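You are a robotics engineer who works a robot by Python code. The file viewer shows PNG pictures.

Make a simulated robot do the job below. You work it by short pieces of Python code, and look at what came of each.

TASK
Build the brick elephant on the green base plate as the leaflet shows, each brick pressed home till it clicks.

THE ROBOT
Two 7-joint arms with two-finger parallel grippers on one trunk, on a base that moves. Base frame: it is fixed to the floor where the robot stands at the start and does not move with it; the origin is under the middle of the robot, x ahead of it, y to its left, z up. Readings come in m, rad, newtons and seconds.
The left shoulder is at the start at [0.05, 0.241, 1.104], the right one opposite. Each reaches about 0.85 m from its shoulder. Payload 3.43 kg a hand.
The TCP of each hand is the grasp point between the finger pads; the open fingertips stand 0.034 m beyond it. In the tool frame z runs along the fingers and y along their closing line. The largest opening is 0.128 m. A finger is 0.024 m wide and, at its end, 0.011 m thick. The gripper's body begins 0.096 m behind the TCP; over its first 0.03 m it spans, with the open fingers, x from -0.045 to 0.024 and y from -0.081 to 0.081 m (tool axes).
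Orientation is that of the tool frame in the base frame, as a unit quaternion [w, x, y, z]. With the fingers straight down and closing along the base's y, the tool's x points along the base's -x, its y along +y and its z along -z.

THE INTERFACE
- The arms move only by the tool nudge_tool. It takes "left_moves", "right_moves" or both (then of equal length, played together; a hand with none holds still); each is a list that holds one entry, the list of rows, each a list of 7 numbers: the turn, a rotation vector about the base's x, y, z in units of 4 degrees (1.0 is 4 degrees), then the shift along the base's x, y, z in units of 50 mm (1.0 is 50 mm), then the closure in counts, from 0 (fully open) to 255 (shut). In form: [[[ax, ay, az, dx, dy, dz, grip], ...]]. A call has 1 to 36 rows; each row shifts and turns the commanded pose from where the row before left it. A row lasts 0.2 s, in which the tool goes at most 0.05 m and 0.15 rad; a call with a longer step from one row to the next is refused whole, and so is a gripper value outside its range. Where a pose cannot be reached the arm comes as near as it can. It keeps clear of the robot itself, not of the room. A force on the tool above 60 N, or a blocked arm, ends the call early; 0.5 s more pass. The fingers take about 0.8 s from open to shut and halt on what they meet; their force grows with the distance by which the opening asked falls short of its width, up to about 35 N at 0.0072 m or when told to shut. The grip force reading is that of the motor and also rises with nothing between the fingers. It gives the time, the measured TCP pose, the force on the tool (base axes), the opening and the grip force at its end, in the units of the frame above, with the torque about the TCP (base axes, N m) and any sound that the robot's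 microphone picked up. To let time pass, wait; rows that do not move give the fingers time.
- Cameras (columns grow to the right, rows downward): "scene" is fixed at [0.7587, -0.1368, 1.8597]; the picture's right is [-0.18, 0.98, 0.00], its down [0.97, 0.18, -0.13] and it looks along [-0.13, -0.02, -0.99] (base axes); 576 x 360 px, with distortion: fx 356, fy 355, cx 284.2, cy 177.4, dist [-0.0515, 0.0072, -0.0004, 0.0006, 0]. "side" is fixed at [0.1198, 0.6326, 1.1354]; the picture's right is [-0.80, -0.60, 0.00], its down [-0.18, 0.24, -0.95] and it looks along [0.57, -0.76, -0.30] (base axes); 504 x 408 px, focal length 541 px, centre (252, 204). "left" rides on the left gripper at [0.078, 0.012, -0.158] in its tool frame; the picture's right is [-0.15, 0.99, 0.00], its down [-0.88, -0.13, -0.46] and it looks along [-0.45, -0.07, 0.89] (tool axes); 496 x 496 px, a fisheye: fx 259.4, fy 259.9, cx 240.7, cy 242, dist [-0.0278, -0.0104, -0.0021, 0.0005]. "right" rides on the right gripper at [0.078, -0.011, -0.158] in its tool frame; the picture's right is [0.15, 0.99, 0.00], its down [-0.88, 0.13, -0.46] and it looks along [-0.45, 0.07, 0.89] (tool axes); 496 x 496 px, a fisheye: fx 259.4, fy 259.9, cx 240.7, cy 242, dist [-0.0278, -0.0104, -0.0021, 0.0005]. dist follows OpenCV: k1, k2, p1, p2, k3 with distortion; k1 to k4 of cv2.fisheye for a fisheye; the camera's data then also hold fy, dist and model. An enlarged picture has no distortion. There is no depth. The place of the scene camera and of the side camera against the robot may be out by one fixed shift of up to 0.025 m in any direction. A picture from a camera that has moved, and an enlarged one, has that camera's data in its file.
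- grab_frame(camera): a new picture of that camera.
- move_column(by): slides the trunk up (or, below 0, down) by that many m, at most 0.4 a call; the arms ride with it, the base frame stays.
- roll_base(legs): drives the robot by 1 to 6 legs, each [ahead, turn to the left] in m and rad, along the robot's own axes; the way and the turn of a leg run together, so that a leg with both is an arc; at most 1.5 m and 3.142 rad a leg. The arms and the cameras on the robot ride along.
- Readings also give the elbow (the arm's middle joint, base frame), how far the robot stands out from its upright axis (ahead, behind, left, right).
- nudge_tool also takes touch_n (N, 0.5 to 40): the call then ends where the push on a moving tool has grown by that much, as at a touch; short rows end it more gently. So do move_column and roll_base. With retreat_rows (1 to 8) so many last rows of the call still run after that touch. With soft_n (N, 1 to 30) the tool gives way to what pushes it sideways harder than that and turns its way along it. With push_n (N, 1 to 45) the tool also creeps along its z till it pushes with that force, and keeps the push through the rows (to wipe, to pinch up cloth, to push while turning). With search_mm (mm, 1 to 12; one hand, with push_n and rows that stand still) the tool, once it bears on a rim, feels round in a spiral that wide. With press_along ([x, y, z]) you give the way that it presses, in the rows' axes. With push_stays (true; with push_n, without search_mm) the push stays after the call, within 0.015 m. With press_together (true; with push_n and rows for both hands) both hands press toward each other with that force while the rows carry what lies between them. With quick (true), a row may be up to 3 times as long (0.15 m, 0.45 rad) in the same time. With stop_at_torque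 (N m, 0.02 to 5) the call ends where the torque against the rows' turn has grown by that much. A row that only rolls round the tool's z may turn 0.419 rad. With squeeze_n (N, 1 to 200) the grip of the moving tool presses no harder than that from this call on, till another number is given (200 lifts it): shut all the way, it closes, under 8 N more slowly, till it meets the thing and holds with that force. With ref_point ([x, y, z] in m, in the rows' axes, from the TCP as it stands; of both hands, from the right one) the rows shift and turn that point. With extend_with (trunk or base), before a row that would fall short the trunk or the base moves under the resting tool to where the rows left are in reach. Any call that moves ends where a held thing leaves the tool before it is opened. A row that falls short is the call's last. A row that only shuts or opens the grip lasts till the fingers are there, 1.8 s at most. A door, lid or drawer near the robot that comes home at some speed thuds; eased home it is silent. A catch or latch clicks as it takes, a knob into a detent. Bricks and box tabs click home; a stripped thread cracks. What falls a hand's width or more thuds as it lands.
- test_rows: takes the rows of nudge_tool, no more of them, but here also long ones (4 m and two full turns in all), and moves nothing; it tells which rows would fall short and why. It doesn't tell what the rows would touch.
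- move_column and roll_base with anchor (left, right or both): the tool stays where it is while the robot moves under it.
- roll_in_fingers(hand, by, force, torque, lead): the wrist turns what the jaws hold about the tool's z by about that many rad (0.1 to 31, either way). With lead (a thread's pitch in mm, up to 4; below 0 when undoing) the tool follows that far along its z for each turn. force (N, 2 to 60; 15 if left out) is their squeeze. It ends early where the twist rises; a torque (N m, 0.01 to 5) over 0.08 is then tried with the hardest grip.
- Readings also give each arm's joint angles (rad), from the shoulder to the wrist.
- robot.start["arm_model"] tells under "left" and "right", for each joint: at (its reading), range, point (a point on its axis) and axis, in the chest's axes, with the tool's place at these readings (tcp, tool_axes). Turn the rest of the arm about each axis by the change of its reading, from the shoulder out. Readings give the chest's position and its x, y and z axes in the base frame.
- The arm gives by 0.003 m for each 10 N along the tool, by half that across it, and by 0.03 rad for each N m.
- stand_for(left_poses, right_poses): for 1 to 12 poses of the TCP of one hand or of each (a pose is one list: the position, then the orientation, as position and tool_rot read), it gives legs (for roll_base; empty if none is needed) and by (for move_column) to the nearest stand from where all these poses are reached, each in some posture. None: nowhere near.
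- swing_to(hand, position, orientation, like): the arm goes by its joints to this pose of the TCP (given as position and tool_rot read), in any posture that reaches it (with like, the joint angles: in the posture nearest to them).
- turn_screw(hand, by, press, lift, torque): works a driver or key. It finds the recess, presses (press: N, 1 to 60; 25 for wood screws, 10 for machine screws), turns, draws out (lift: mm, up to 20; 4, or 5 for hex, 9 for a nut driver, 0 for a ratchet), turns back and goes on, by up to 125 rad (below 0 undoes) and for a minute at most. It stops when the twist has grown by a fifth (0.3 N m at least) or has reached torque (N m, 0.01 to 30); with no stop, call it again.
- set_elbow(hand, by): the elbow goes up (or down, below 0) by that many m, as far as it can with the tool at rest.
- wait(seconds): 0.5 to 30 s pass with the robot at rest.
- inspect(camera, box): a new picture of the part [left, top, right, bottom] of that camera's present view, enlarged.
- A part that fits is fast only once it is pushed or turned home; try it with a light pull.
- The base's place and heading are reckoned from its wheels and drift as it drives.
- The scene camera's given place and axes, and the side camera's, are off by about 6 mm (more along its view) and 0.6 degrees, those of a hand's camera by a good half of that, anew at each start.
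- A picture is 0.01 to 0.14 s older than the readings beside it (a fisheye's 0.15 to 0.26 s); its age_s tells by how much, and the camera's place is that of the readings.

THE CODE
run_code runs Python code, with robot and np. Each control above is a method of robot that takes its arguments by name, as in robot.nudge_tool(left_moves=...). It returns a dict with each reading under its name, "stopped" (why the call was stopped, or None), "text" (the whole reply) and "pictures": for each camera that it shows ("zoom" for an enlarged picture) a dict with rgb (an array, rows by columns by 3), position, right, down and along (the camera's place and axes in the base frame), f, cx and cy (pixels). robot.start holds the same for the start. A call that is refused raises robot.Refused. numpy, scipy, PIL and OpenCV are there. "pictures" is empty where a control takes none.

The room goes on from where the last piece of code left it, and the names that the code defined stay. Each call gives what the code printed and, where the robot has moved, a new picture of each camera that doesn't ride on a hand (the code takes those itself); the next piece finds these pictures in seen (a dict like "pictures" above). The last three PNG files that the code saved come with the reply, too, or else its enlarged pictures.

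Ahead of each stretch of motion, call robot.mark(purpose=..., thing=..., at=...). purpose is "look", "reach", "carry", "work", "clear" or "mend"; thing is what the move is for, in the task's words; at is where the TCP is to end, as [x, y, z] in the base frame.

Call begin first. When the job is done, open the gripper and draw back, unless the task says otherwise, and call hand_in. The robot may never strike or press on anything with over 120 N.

Request:
begin()

```text
The code runs in /workdir/runs/start0.
time: 0.0
left_position: [0.3637, 0.0796, 1.0725]
left_tool_rot: [0.0, 0.0, 1.0, -0.001]
left_ft_force: [0.6, 0.2, -0.9]
left_moment: [0.01, -0.03, 0.03]
left_width: 0.128
left_grip_force: 0.0
left_joint angles: [1.798, 0.412, -1.154, 1.813, -1.218, 1.998, -1.62]
left_elbow: [0.3319, 0.3487, 1.1788]
right_position: [0.3864, -0.3523, 1.0549]
right_tool_rot: [-0.001, 0.0, 1.0, -0.001]
right_ft_force: [-0.5, 0.0, 0.6]
right_moment: [0.04, -0.01, -0.01]
right_width: 0.128
right_grip_force: 0.1
right_joint angles: [-0.244, 2.229, 0.461, 1.843, -0.92, 1.531, -2.648]
right_elbow: [0.1142, -0.4802, 1.2901]
trunk travel left (down, up): [-0.275, 0.126]
robot x, y, heading: [0.0002, -0.0, 0.001]
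stands out: [0.433, 0.28, 0.414, 0.555]
chest position: [0.0, 0.0009, 1.1039]
chest axes: [[1.0, 0.0, 0.0], [0.0, 1.0, 0.0], [0.0, 0.0, 1.0]]
at 0 s; pictures: scene, side
```

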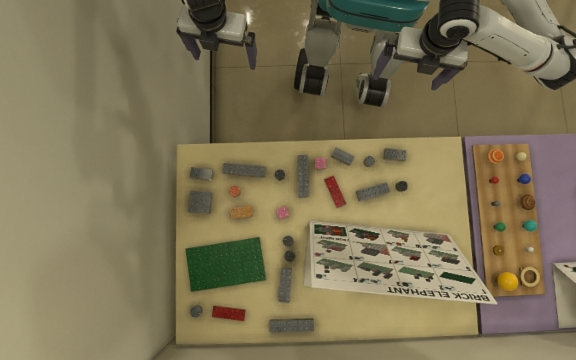

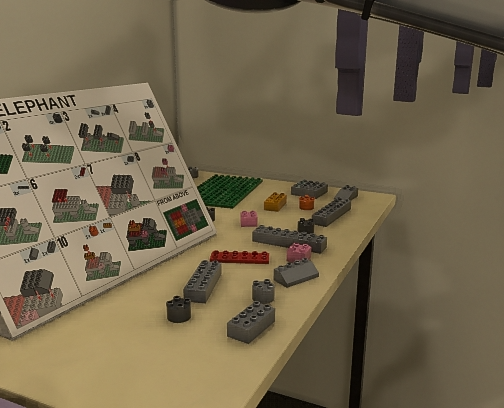

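```python
from PIL import Image
import cv2
print(robot.start.keys())
print({k:(v if k!='pictures' else None) for k,v in robot.start.items() if k not in('text',)})
def sv(p,name):
    Image.fromarray(p['rgb']).save(name)
r=robot.inspect(camera='scene',box=[300,210,500,310]); z=r['pictures']['zoom']; print(z['rgb'].shape,{k:v for k,v in z.items() if k!='rgb'}); sv(z,'a.png')
r=robot.inspect(camera='side',box=[0,80,220,340]); z=r['pictures']['zoom']; print(z['rgb'].shape); sv(z,'b.png')
r=robot.inspect(camera='scene',box=[170,135,420,345]); z=r['pictures']['zoom']; print(z['rgb'].shape); sv(z,'c.png')
```

```text
dict_keys(['stopped', 'text', 'time', 'left_position', 'left_tool_rot', 'left_ft_force', 'left_moment', 'left_width', 'left_grip_force', 'left_joint angles', 'left_elbow', 'right_position', 'right_tool_rot', 'right_ft_force', 'right_moment', 'right_width', 'right_grip_force', 'right_joint angles', 'right_elbow', 'trunk travel left (down, up)', 'robot x, y, heading', 'stands out', 'chest position', 'chest axes', 'pictures', 'arm_model'])
{'stopped': None, 'time': 0.0, 'left_position': [0.3637, 0.0796, 1.0725], 'left_tool_rot': [0.0, 0.0, 1.0, -0.001], 'left_ft_force': [0.6, 0.2, -0.9], 'left_moment': [0.01, -0.03, 0.03], 'left_width': 0.128, 'left_grip_force': 0.0, 'left_joint angles': [1.798, 0.412, -1.154, 1.813, -1.218, 1.998, -1.62], 'left_elbow': [0.3319, 0.3487, 1.1788], 'right_position': [0.3864, -0.3523, 1.0549], 'right_tool_rot': [-0.001, 0.0, 1.0, -0.001], 'right_ft_force': [-0.5, 0.0, 0.6], 'right_moment': [0.04, -0.01, -0.01], 'right_width': 0.128, 'right_grip_force': 0.1, 'right_joint angles': [-0.244, 2.229, 0.461, 1.843, -0.92, 1.531, -2.648], 'right_elbow': [0.1142, -0.4802, 1.2901], 'trunk travel left (down, up)': [-0.275, 0.126], 'robot x, y, heading':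 [0.0002, -0.0, 0.001], 'stands out': [0.433, 0.28, 0.414, 0.555], 'chest position': [0.0, 0.0009, 1.1039], 'chest axes': [[1.0, 0.0, 0.0], [0.0, 1.0, 0.0], [0.0, 0.0, 1.0]], 'pictures': None, 'arm_model': {'left': {'at': [1.79734, 0.41277, -1.15314, 1.8127, -1.21841, 1.99823, -1.61967], 'range': [[-1.15192, 2.96706], [-0.40143, 2.56563], [-2.56563, 2.56563], [0.03491, 2.51327], [-2.86234, 2.86234], [-2.00713, 2.00713], [-3.00197, 3.00197]], 'point': [[0.05, 0.1767, 0.0], [0.05, 0.2411, 0.0], [0.133, 0.2785, 0.0191], [0.332, 0.3487, 0.0733], [0.3549, 0.2653, 0.1194], [0.364, 0.0798, 0.2039], [0.364, 0.0798, 0.1489]], 'axis': [[0.0, -1.0, 0.0], [-0.2246, 0.0, 0.9745], [-0.8927, -0.4011, -0.2057], [0.3638, -0.3716, -0.8541], [-0.0445, 0.909, -0.4145], [0.9988, 0.0489, 0.0], [0.0, 0.0, 1.0]], 'slides': [False, False, False, False, False, False, False], 'tcp': [0.364, 0.0798, -0.0321], 'tool_axes': [[-1.0, -0.0002, 0.0], [-0.0002, 1.0, 0.0], [0.0, 0.0, -1.0]]}, 'right': {'at': [-0.24487, 2.22913, 0.46007, 1.84272, -0.92066, 1.5303, -2.64679], 'range': [[-1.15192, 2.96706], [-0.40143, 2.56563], [-2.56563, 2.56563], [0.03491, 2.51327], [-2.86234, 2.86234], [-2.00713, 2.00713], [-3.00197, 3.00197]], 'point': [[0.05, -0.1768, 0.0], [0.05, -0.2412, 0.0], [0.0638, -0.3147, 0.0552], [0.1151, -0.4809, 0.1865], [0.2075, -0.4492, 0.1947], [0.3869, -0.3525, 0.1864], [0.3869, -0.3525, 0.1314]], 'axis': [[0.0, -1.0, 0.0], [-0.9702, 0.0, 0.2425], [0.1484, -0.791, 0.5936], [-0.2589, 0.5482, 0.7953], [0.8795, 0.4741, -0.0405], [-0.4745, 0.8802, -0.0001], [0.0001, -0.0001, -1.0]], 'slides': [False, False, False, False, False, False, False], 'tcp': [0.387, -0.3525, -0.0496], 'tool_axes': [[-1.0, 0.0003, -0.0001], [0.0003, 1.0, -0.0001], [0.0001, -0.0001, -1.0]]}}}
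(358, 576, 3) {'position': array([ 0.7587, -0.1368,  1.8597]), 'right': array([-0.1843,  0.9829,  0.    ]), 'down': array([ 0.9744,  0.1827, -0.1306]), 'along': array([-0.1284, -0.0241, -0.9914]), 'f': 998.2, 'cx': -44.4, 'cy': -58.1, 'age_s': 0.097}
(408, 504, 3)
(358, 576, 3)
at 0 s; pictures: a.png, b.png, c.png
```

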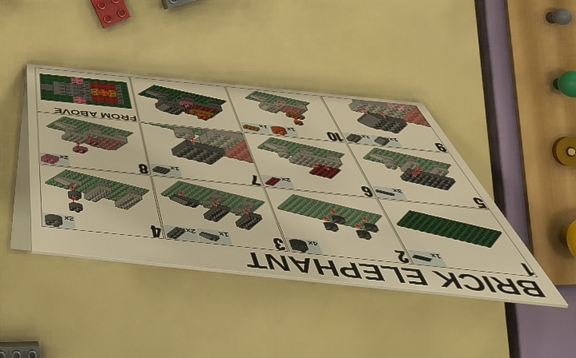

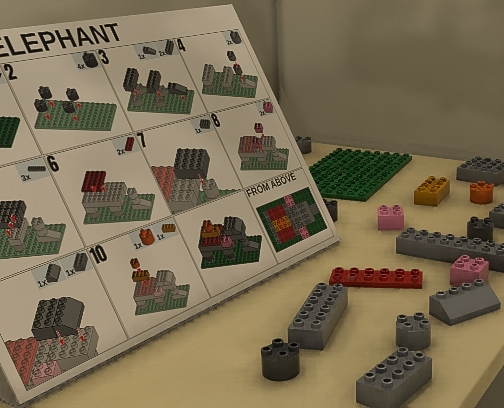

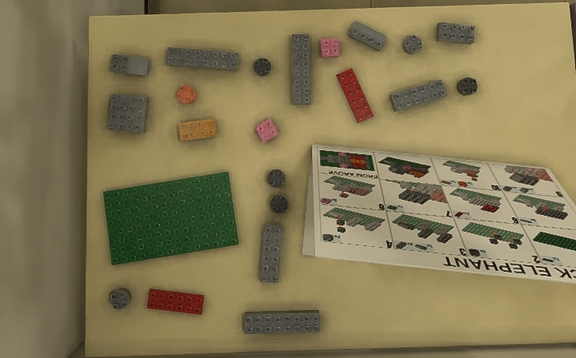

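```python
def zoom(cam,box):
    r=robot.inspect(camera=cam,box=[int(b) for b in box]); return r['pictures']['zoom']
def up(a,s): return cv2.resize(a,None,fx=s,fy=s,interpolation=cv2.INTER_CUBIC)
def save(a,name): Image.fromarray(np.ascontiguousarray(a)).save(name)
ims=[zoom('side',b) for b in ([0,108,84,176],[50,100,134,168],[110,90,194,158])]
for i,z in enumerate(ims): print(z['rgb'].shape,z['f']); save(up(z['rgb'],2),f'a{i}.png')
```

```text
(408, 504, 3) 3247.1
(408, 504, 3) 3247.1
(408, 504, 3) 3247.1
at 0 s; pictures: a0.png, a1.png, a2.png
```

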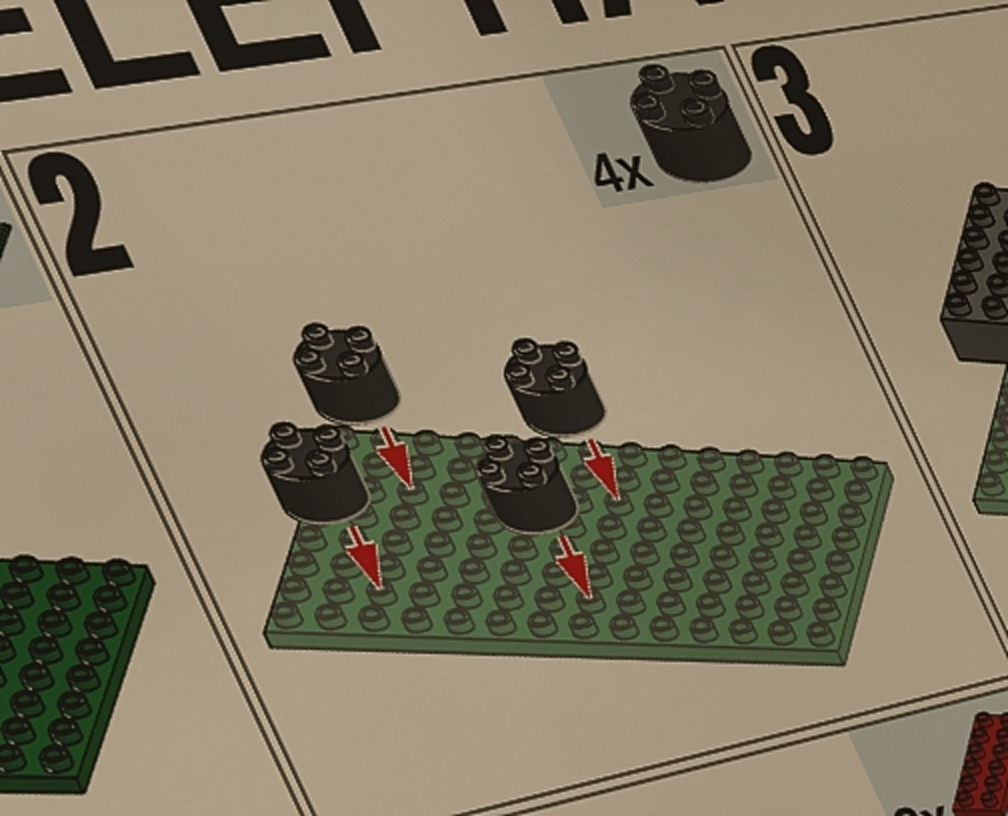

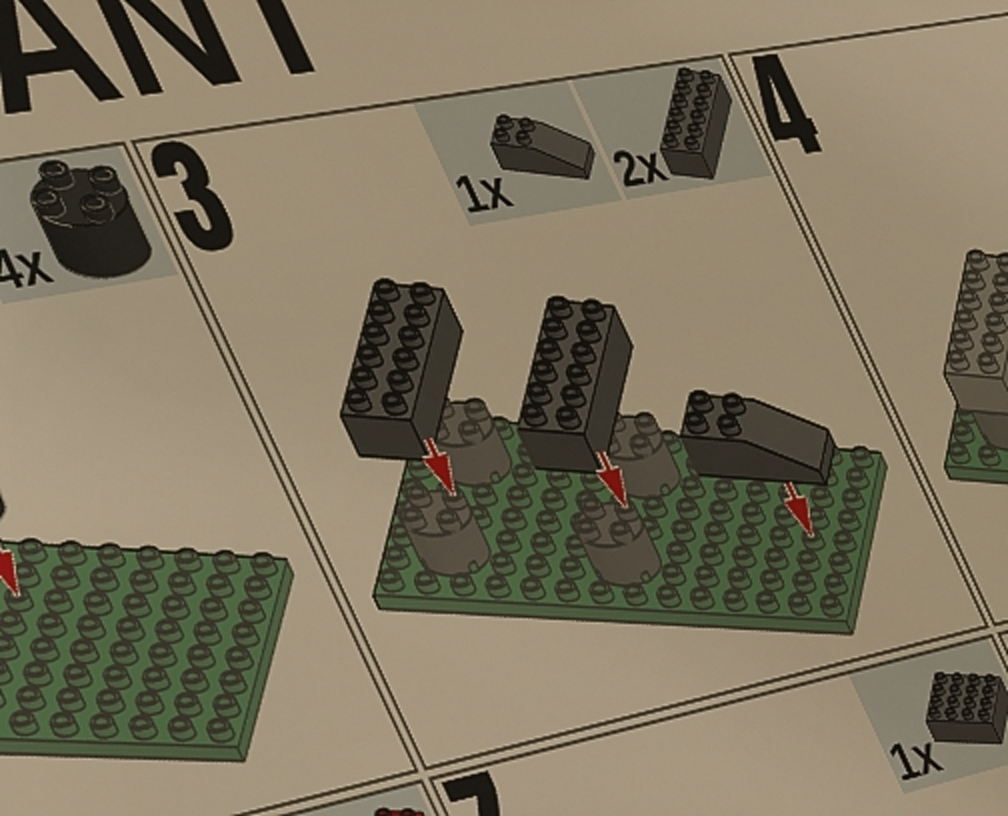

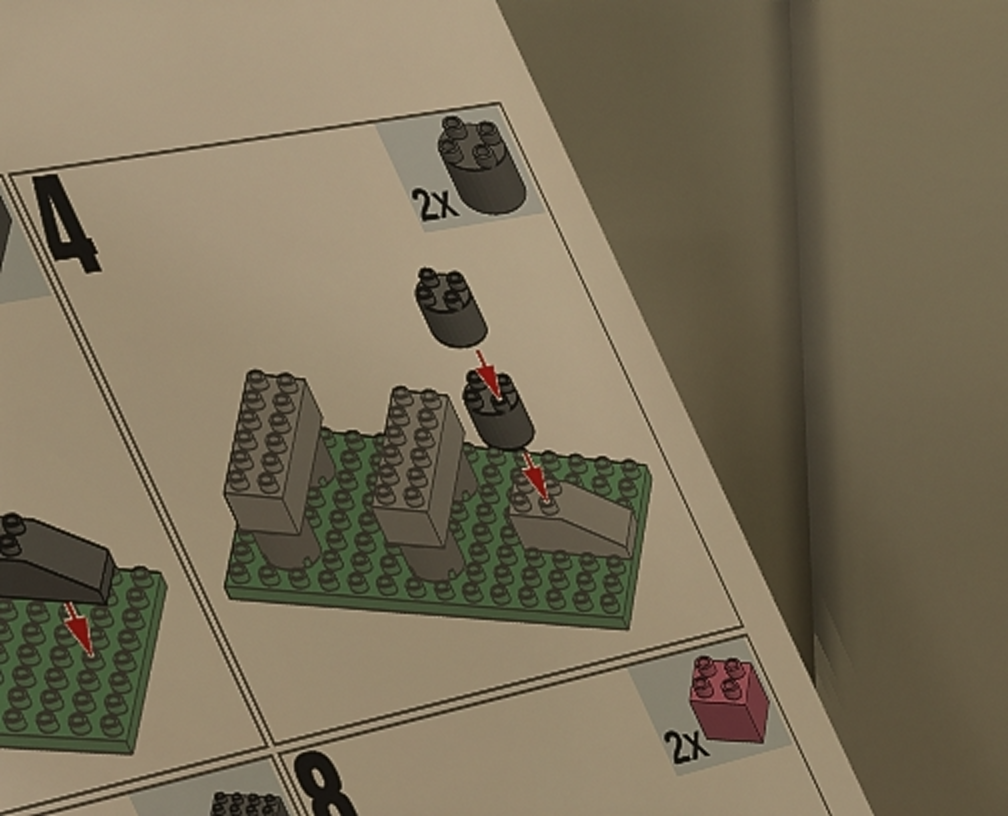

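```python
def mosaic(cam,x0,y0,x1,y1,bw,bh,F):
    # virtual pinhole image with focal F, same axes
    tiles=[]
    for y in np.arange(y0,y1,bh-8):
        for x in np.arange(x0,x1,bw-8):
            W,H=(504,408) if cam=='side' else (576,360)
            xx=min(x,W-bw); yy=min(y,H-bh)
            tiles.append(zoom(cam,[xx,yy,xx+bw,yy+bh]))
    u0=min((0-t['cx'])/t['f'] for t in tiles); u1=max((t['rgb'].shape[1]-t['cx'])/t['f'] for t in tiles)
    v0=min((0-t['cy'])/t['f'] for t in tiles); v1=max((t['rgb'].shape[0]-t['cy'])/t['f'] for t in tiles)
    W=int((u1-u0)*F); H=int((v1-v0)*F); cx=-u0*F; cy=-v0*F
    acc=np.zeros((H,W,3),np.float32); ws=np.zeros((H,W),np.float32)
    for t in tiles:
        s=F/t['f']; M=np.array([[s,0,cx-s*t['cx']],[0,s,cy-s*t['cy']]])
        h,w=t['rgb'].shape[:2]
        wy=np.minimum(np.arange(h)+1,h-np.arange(h)); wx=np.minimum(np.arange(w)+1,w-np.arange(w))
        wt=np.minimum(np.minimum.outer(wy,wx),20).astype(np.float32)**2
        ww=cv2.warpAffine(wt,M,(W,H))
        acc+=cv2.warpAffine(t['rgb'].astype(np.float32),M,(W,H),flags=cv2.INTER_CUBIC,borderMode=cv2.BORDER_REPLICATE)*ww[...,None]; ws+=ww
    out=np.clip(acc/np.maximum(ws,1e-6)[...,None],0,255).astype(np.uint8)
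    d={k:tiles[0][k] for k in('position','right','down','along')}; d.update(rgb=out,f=F,cx=cx,cy=cy)
    return d
import time; t=time.time()
SM=mosaic('side',0,76,420,350,84,68,3247.)
print(SM['rgb'].shape,time.time()-t)
CM=mosaic('scene',170,135,500,345,96,60,2136.)
print(CM['rgb'].shape,time.time()-t)
save(SM['rgb'],'SM.png'); save(CM['rgb'],'CM.png')
```

```text
(1847, 2783, 3) 27.371415376663208
(1404, 2243, 3) 44.32050108909607
at 0 s; pictures: none, as the robot has not moved
```

View /workdir/runs/start0/SM.png

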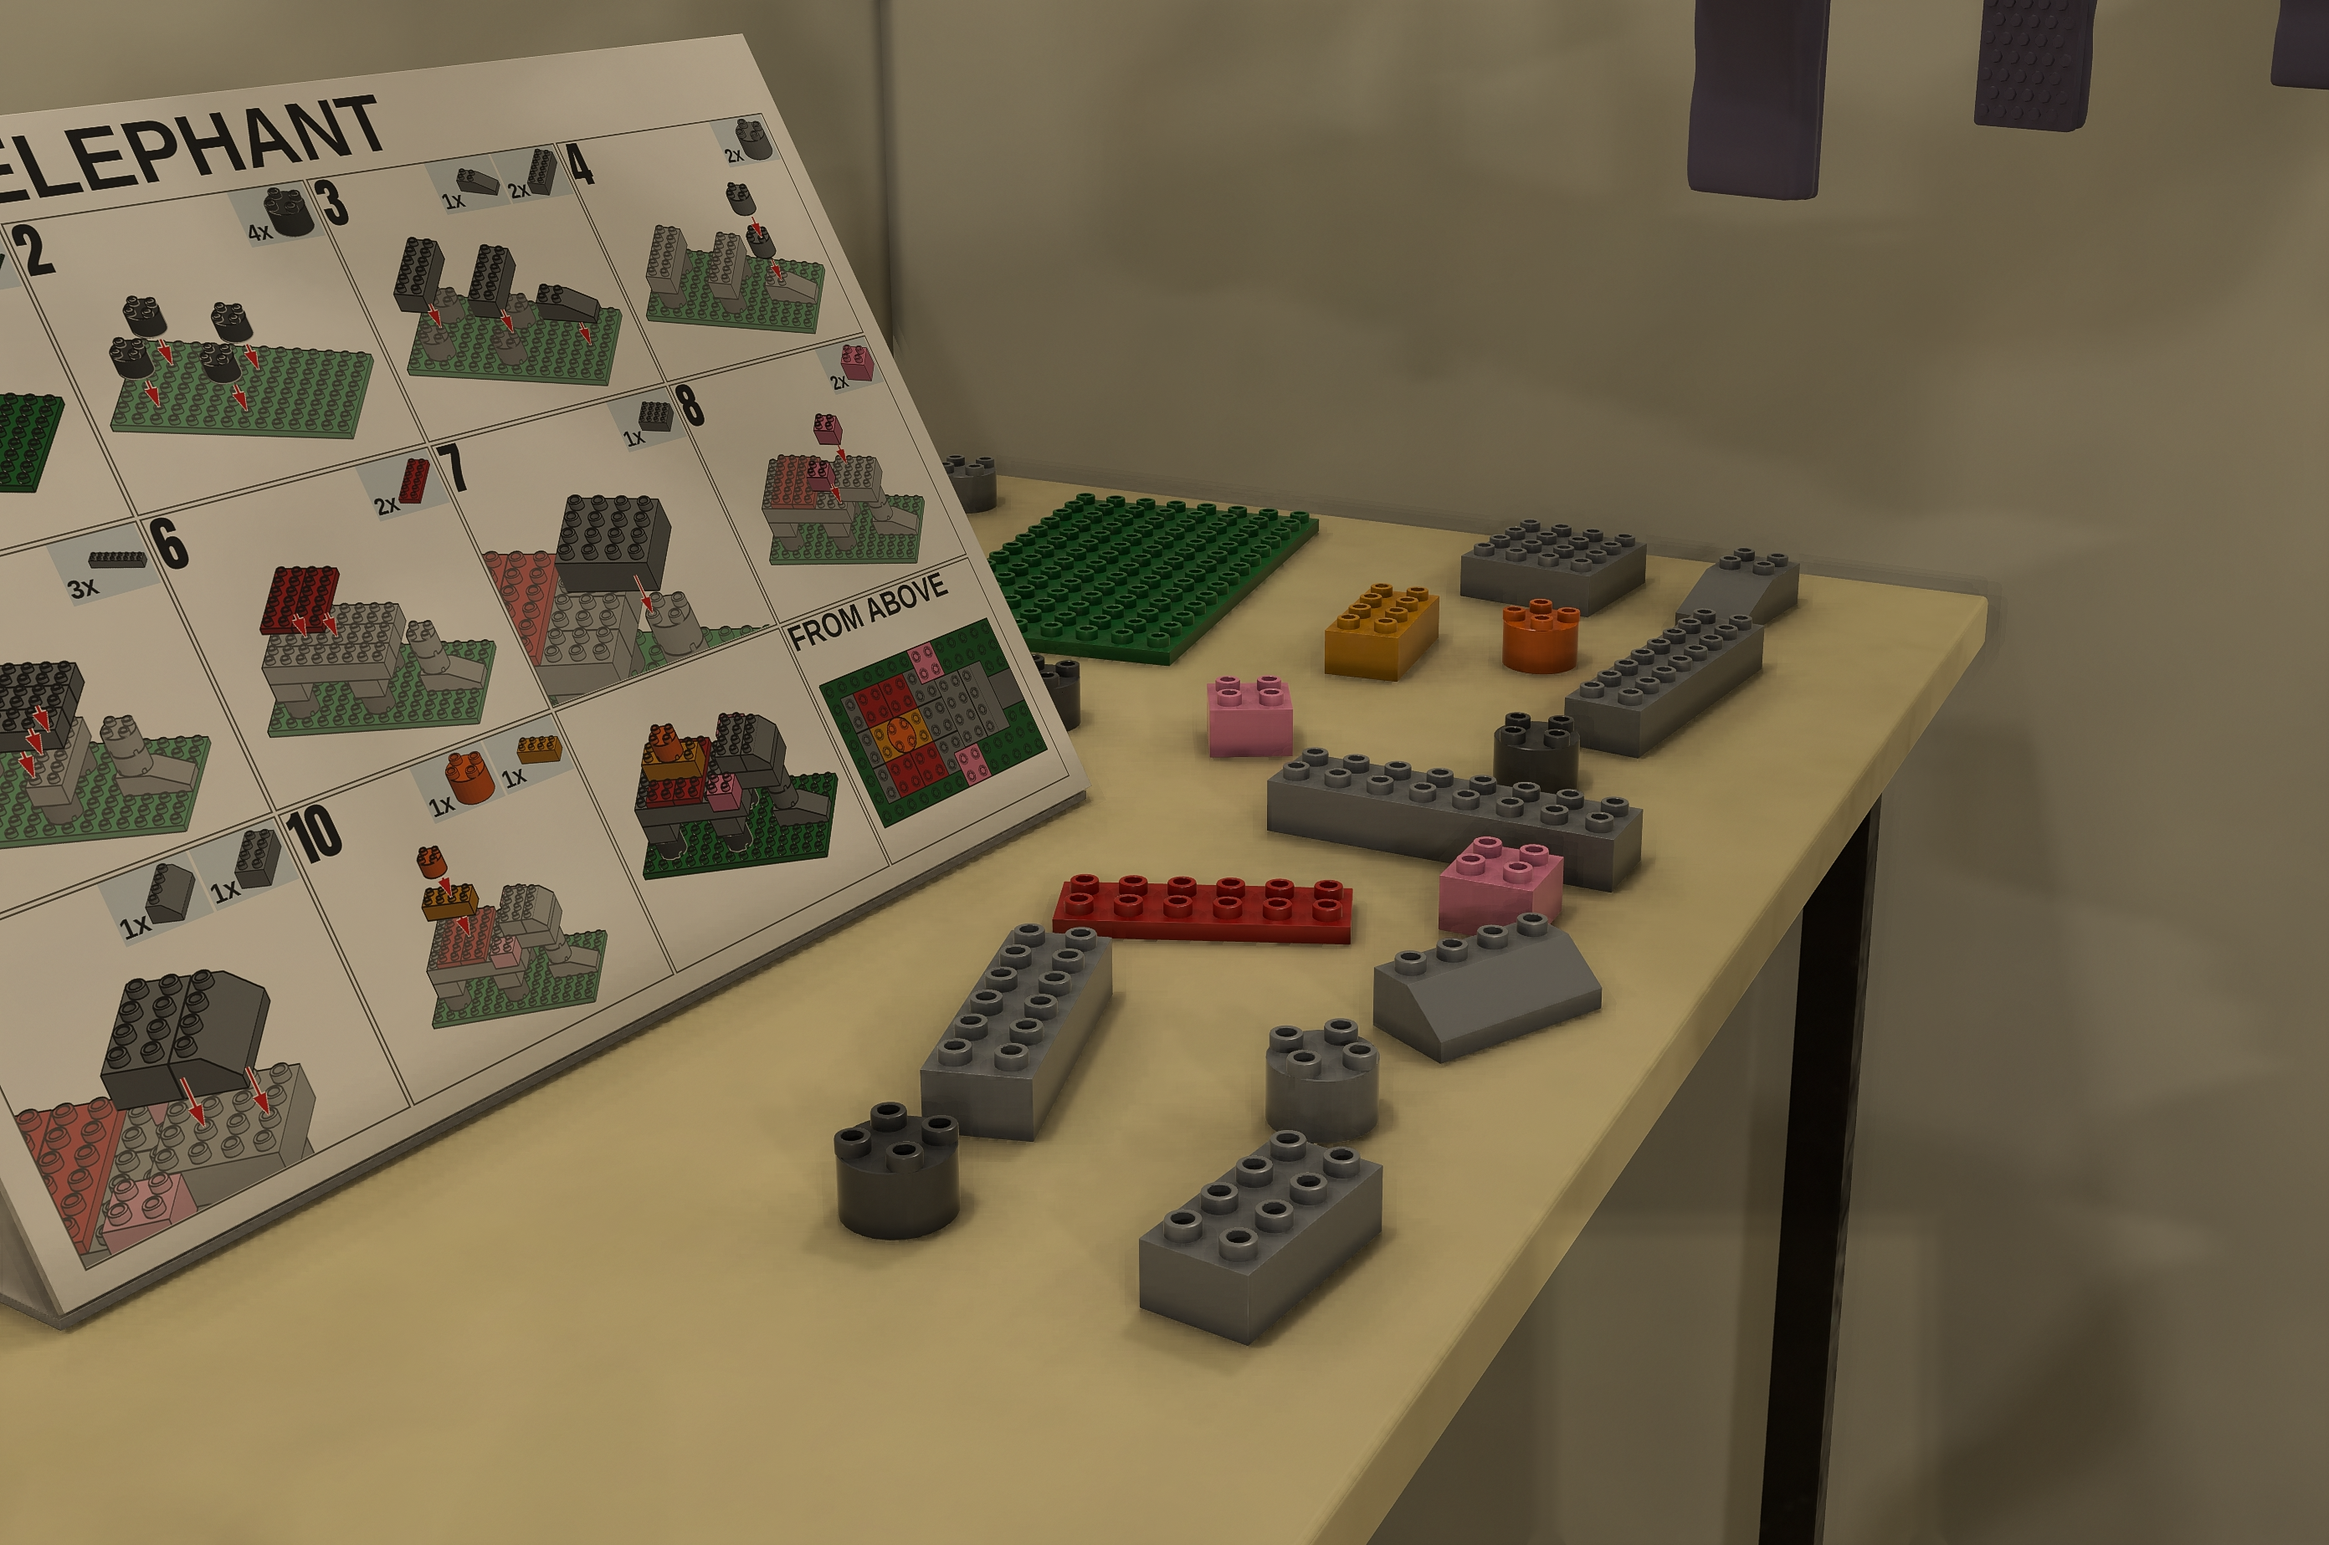

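View /workdir/runs/start0/CM.png

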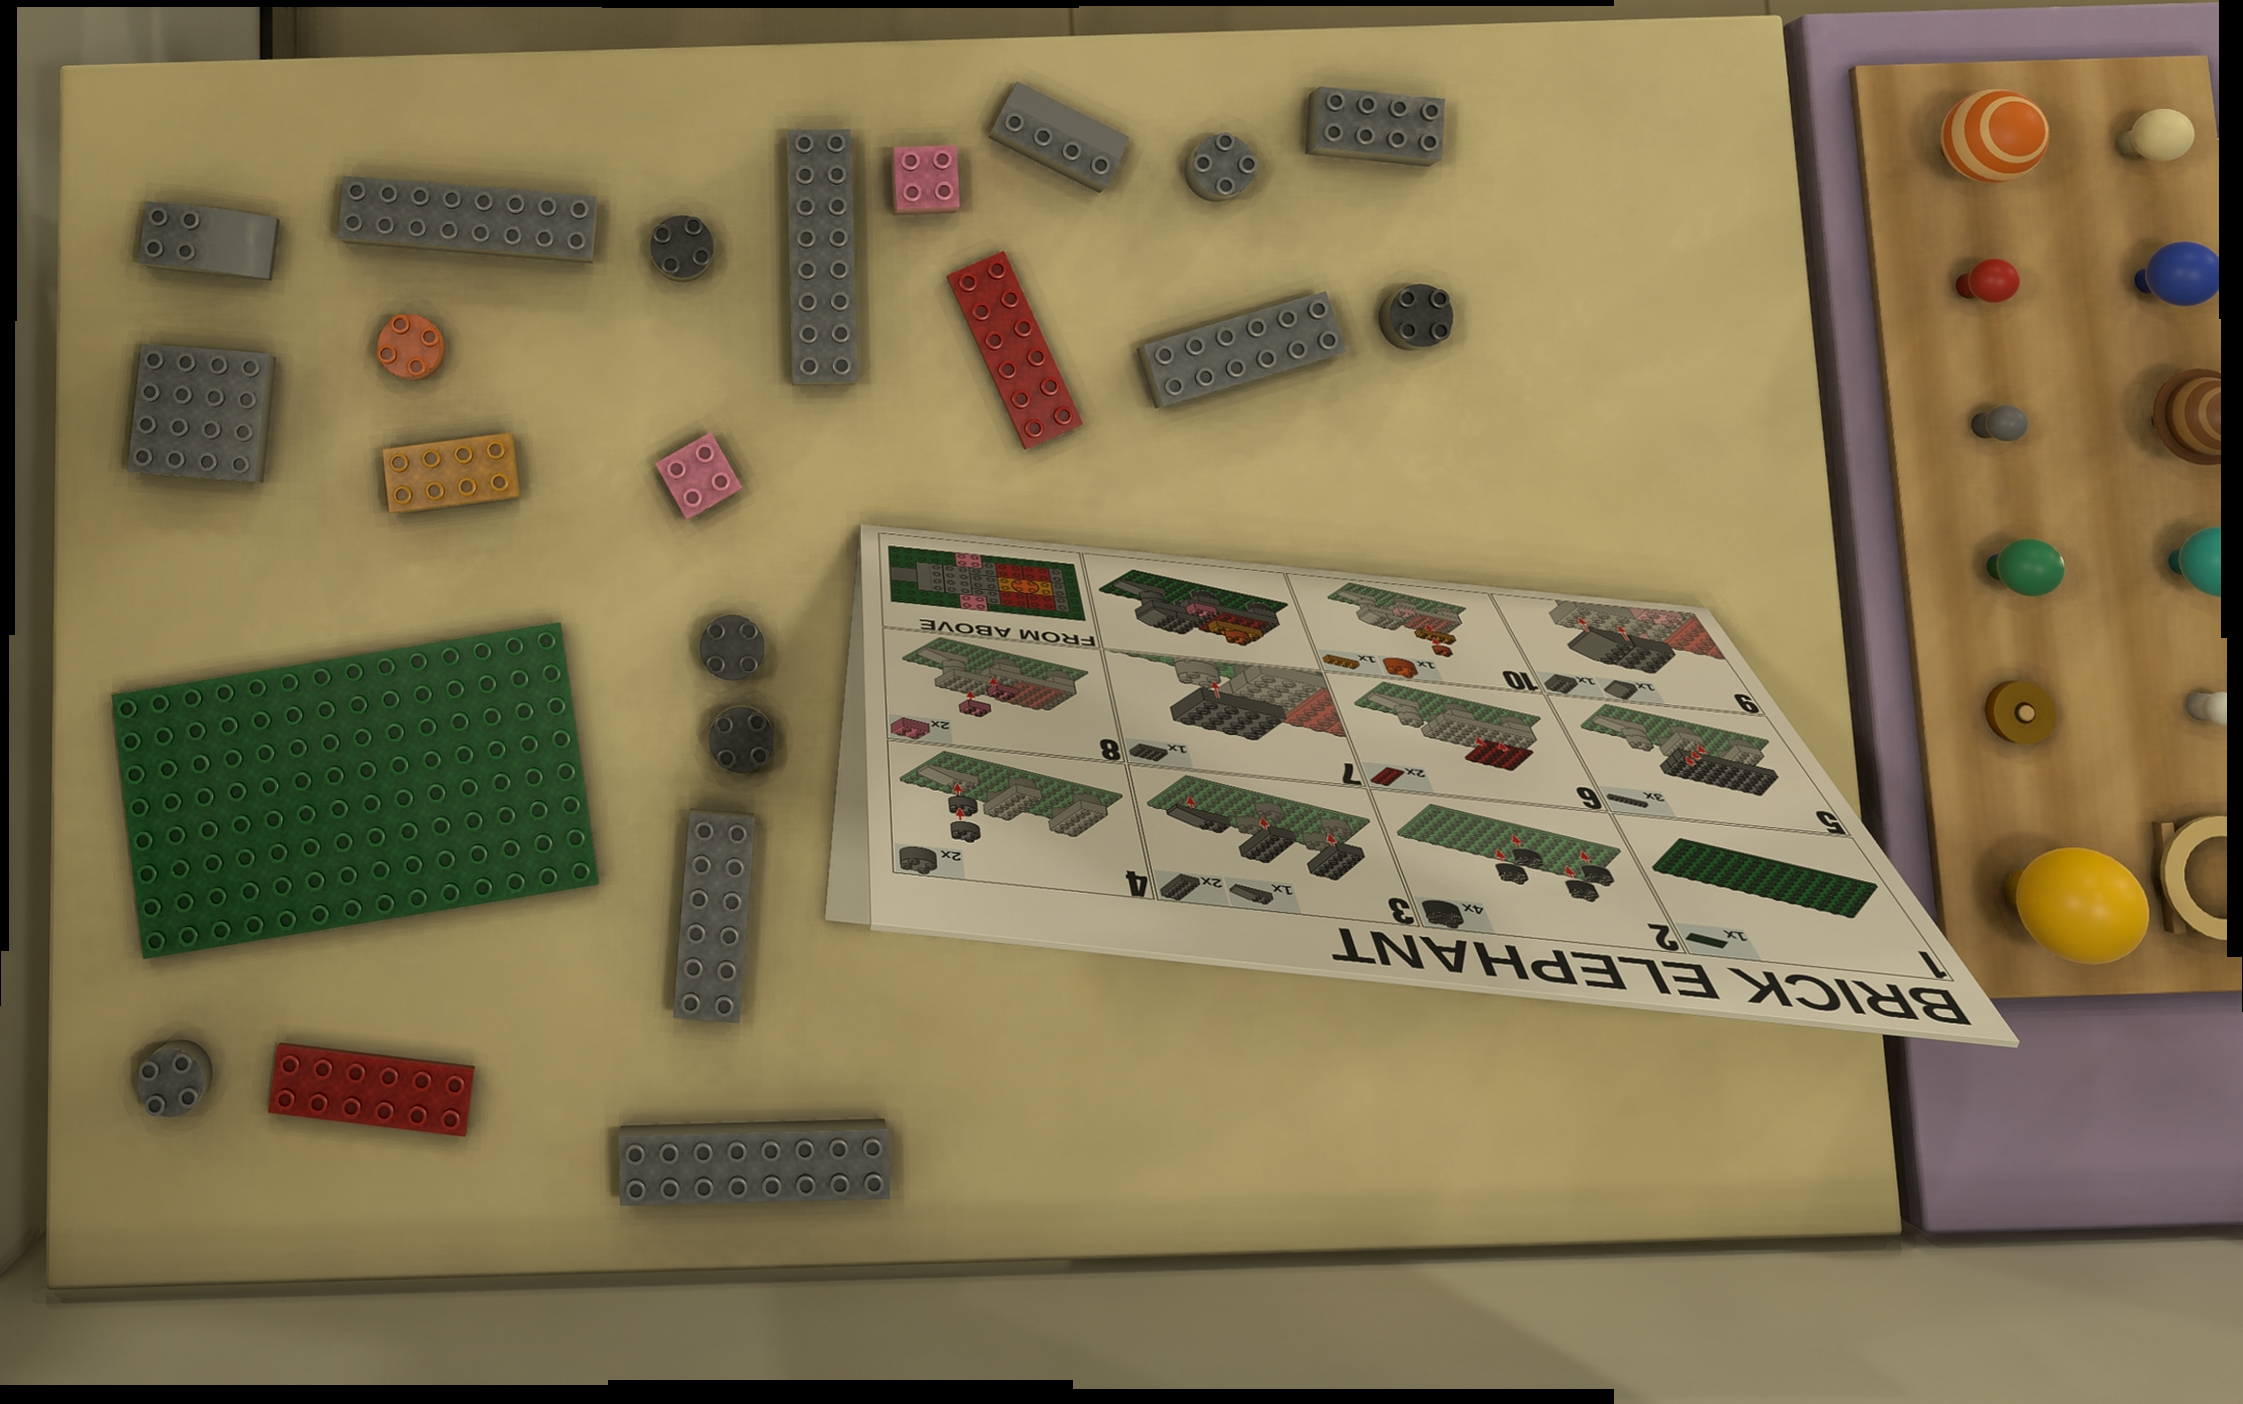

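```python
k=2783/2363
src=np.array([[773,115],[1084,787],[87,1288],[3,228]],np.float32)*k
PW,PH=900,800
dst=np.array([[4*PW,0],[4*PW,3*PH],[0,3*PH],[PW,0]],np.float32)
Hs=cv2.getPerspectiveTransform(src.astype(np.float32),dst)
LF=cv2.warpPerspective(SM['rgb'],Hs,(4*PW,3*PH),flags=cv2.INTER_CUBIC)
LFb=np.clip((LF/255.)**0.7*300,0,255).astype(np.uint8)
save(LFb[:PH,PW:3*PW],'l1.png'); save(LFb[PH:2*PH,:2*PW],'l2.png'); save(up(LFb[2*PH:,3*PW:],1.6),'l3.png')
save(LFb,'LF.png')
```

```text
at 0 s; pictures: l1.png, l2.png, l3.png
```

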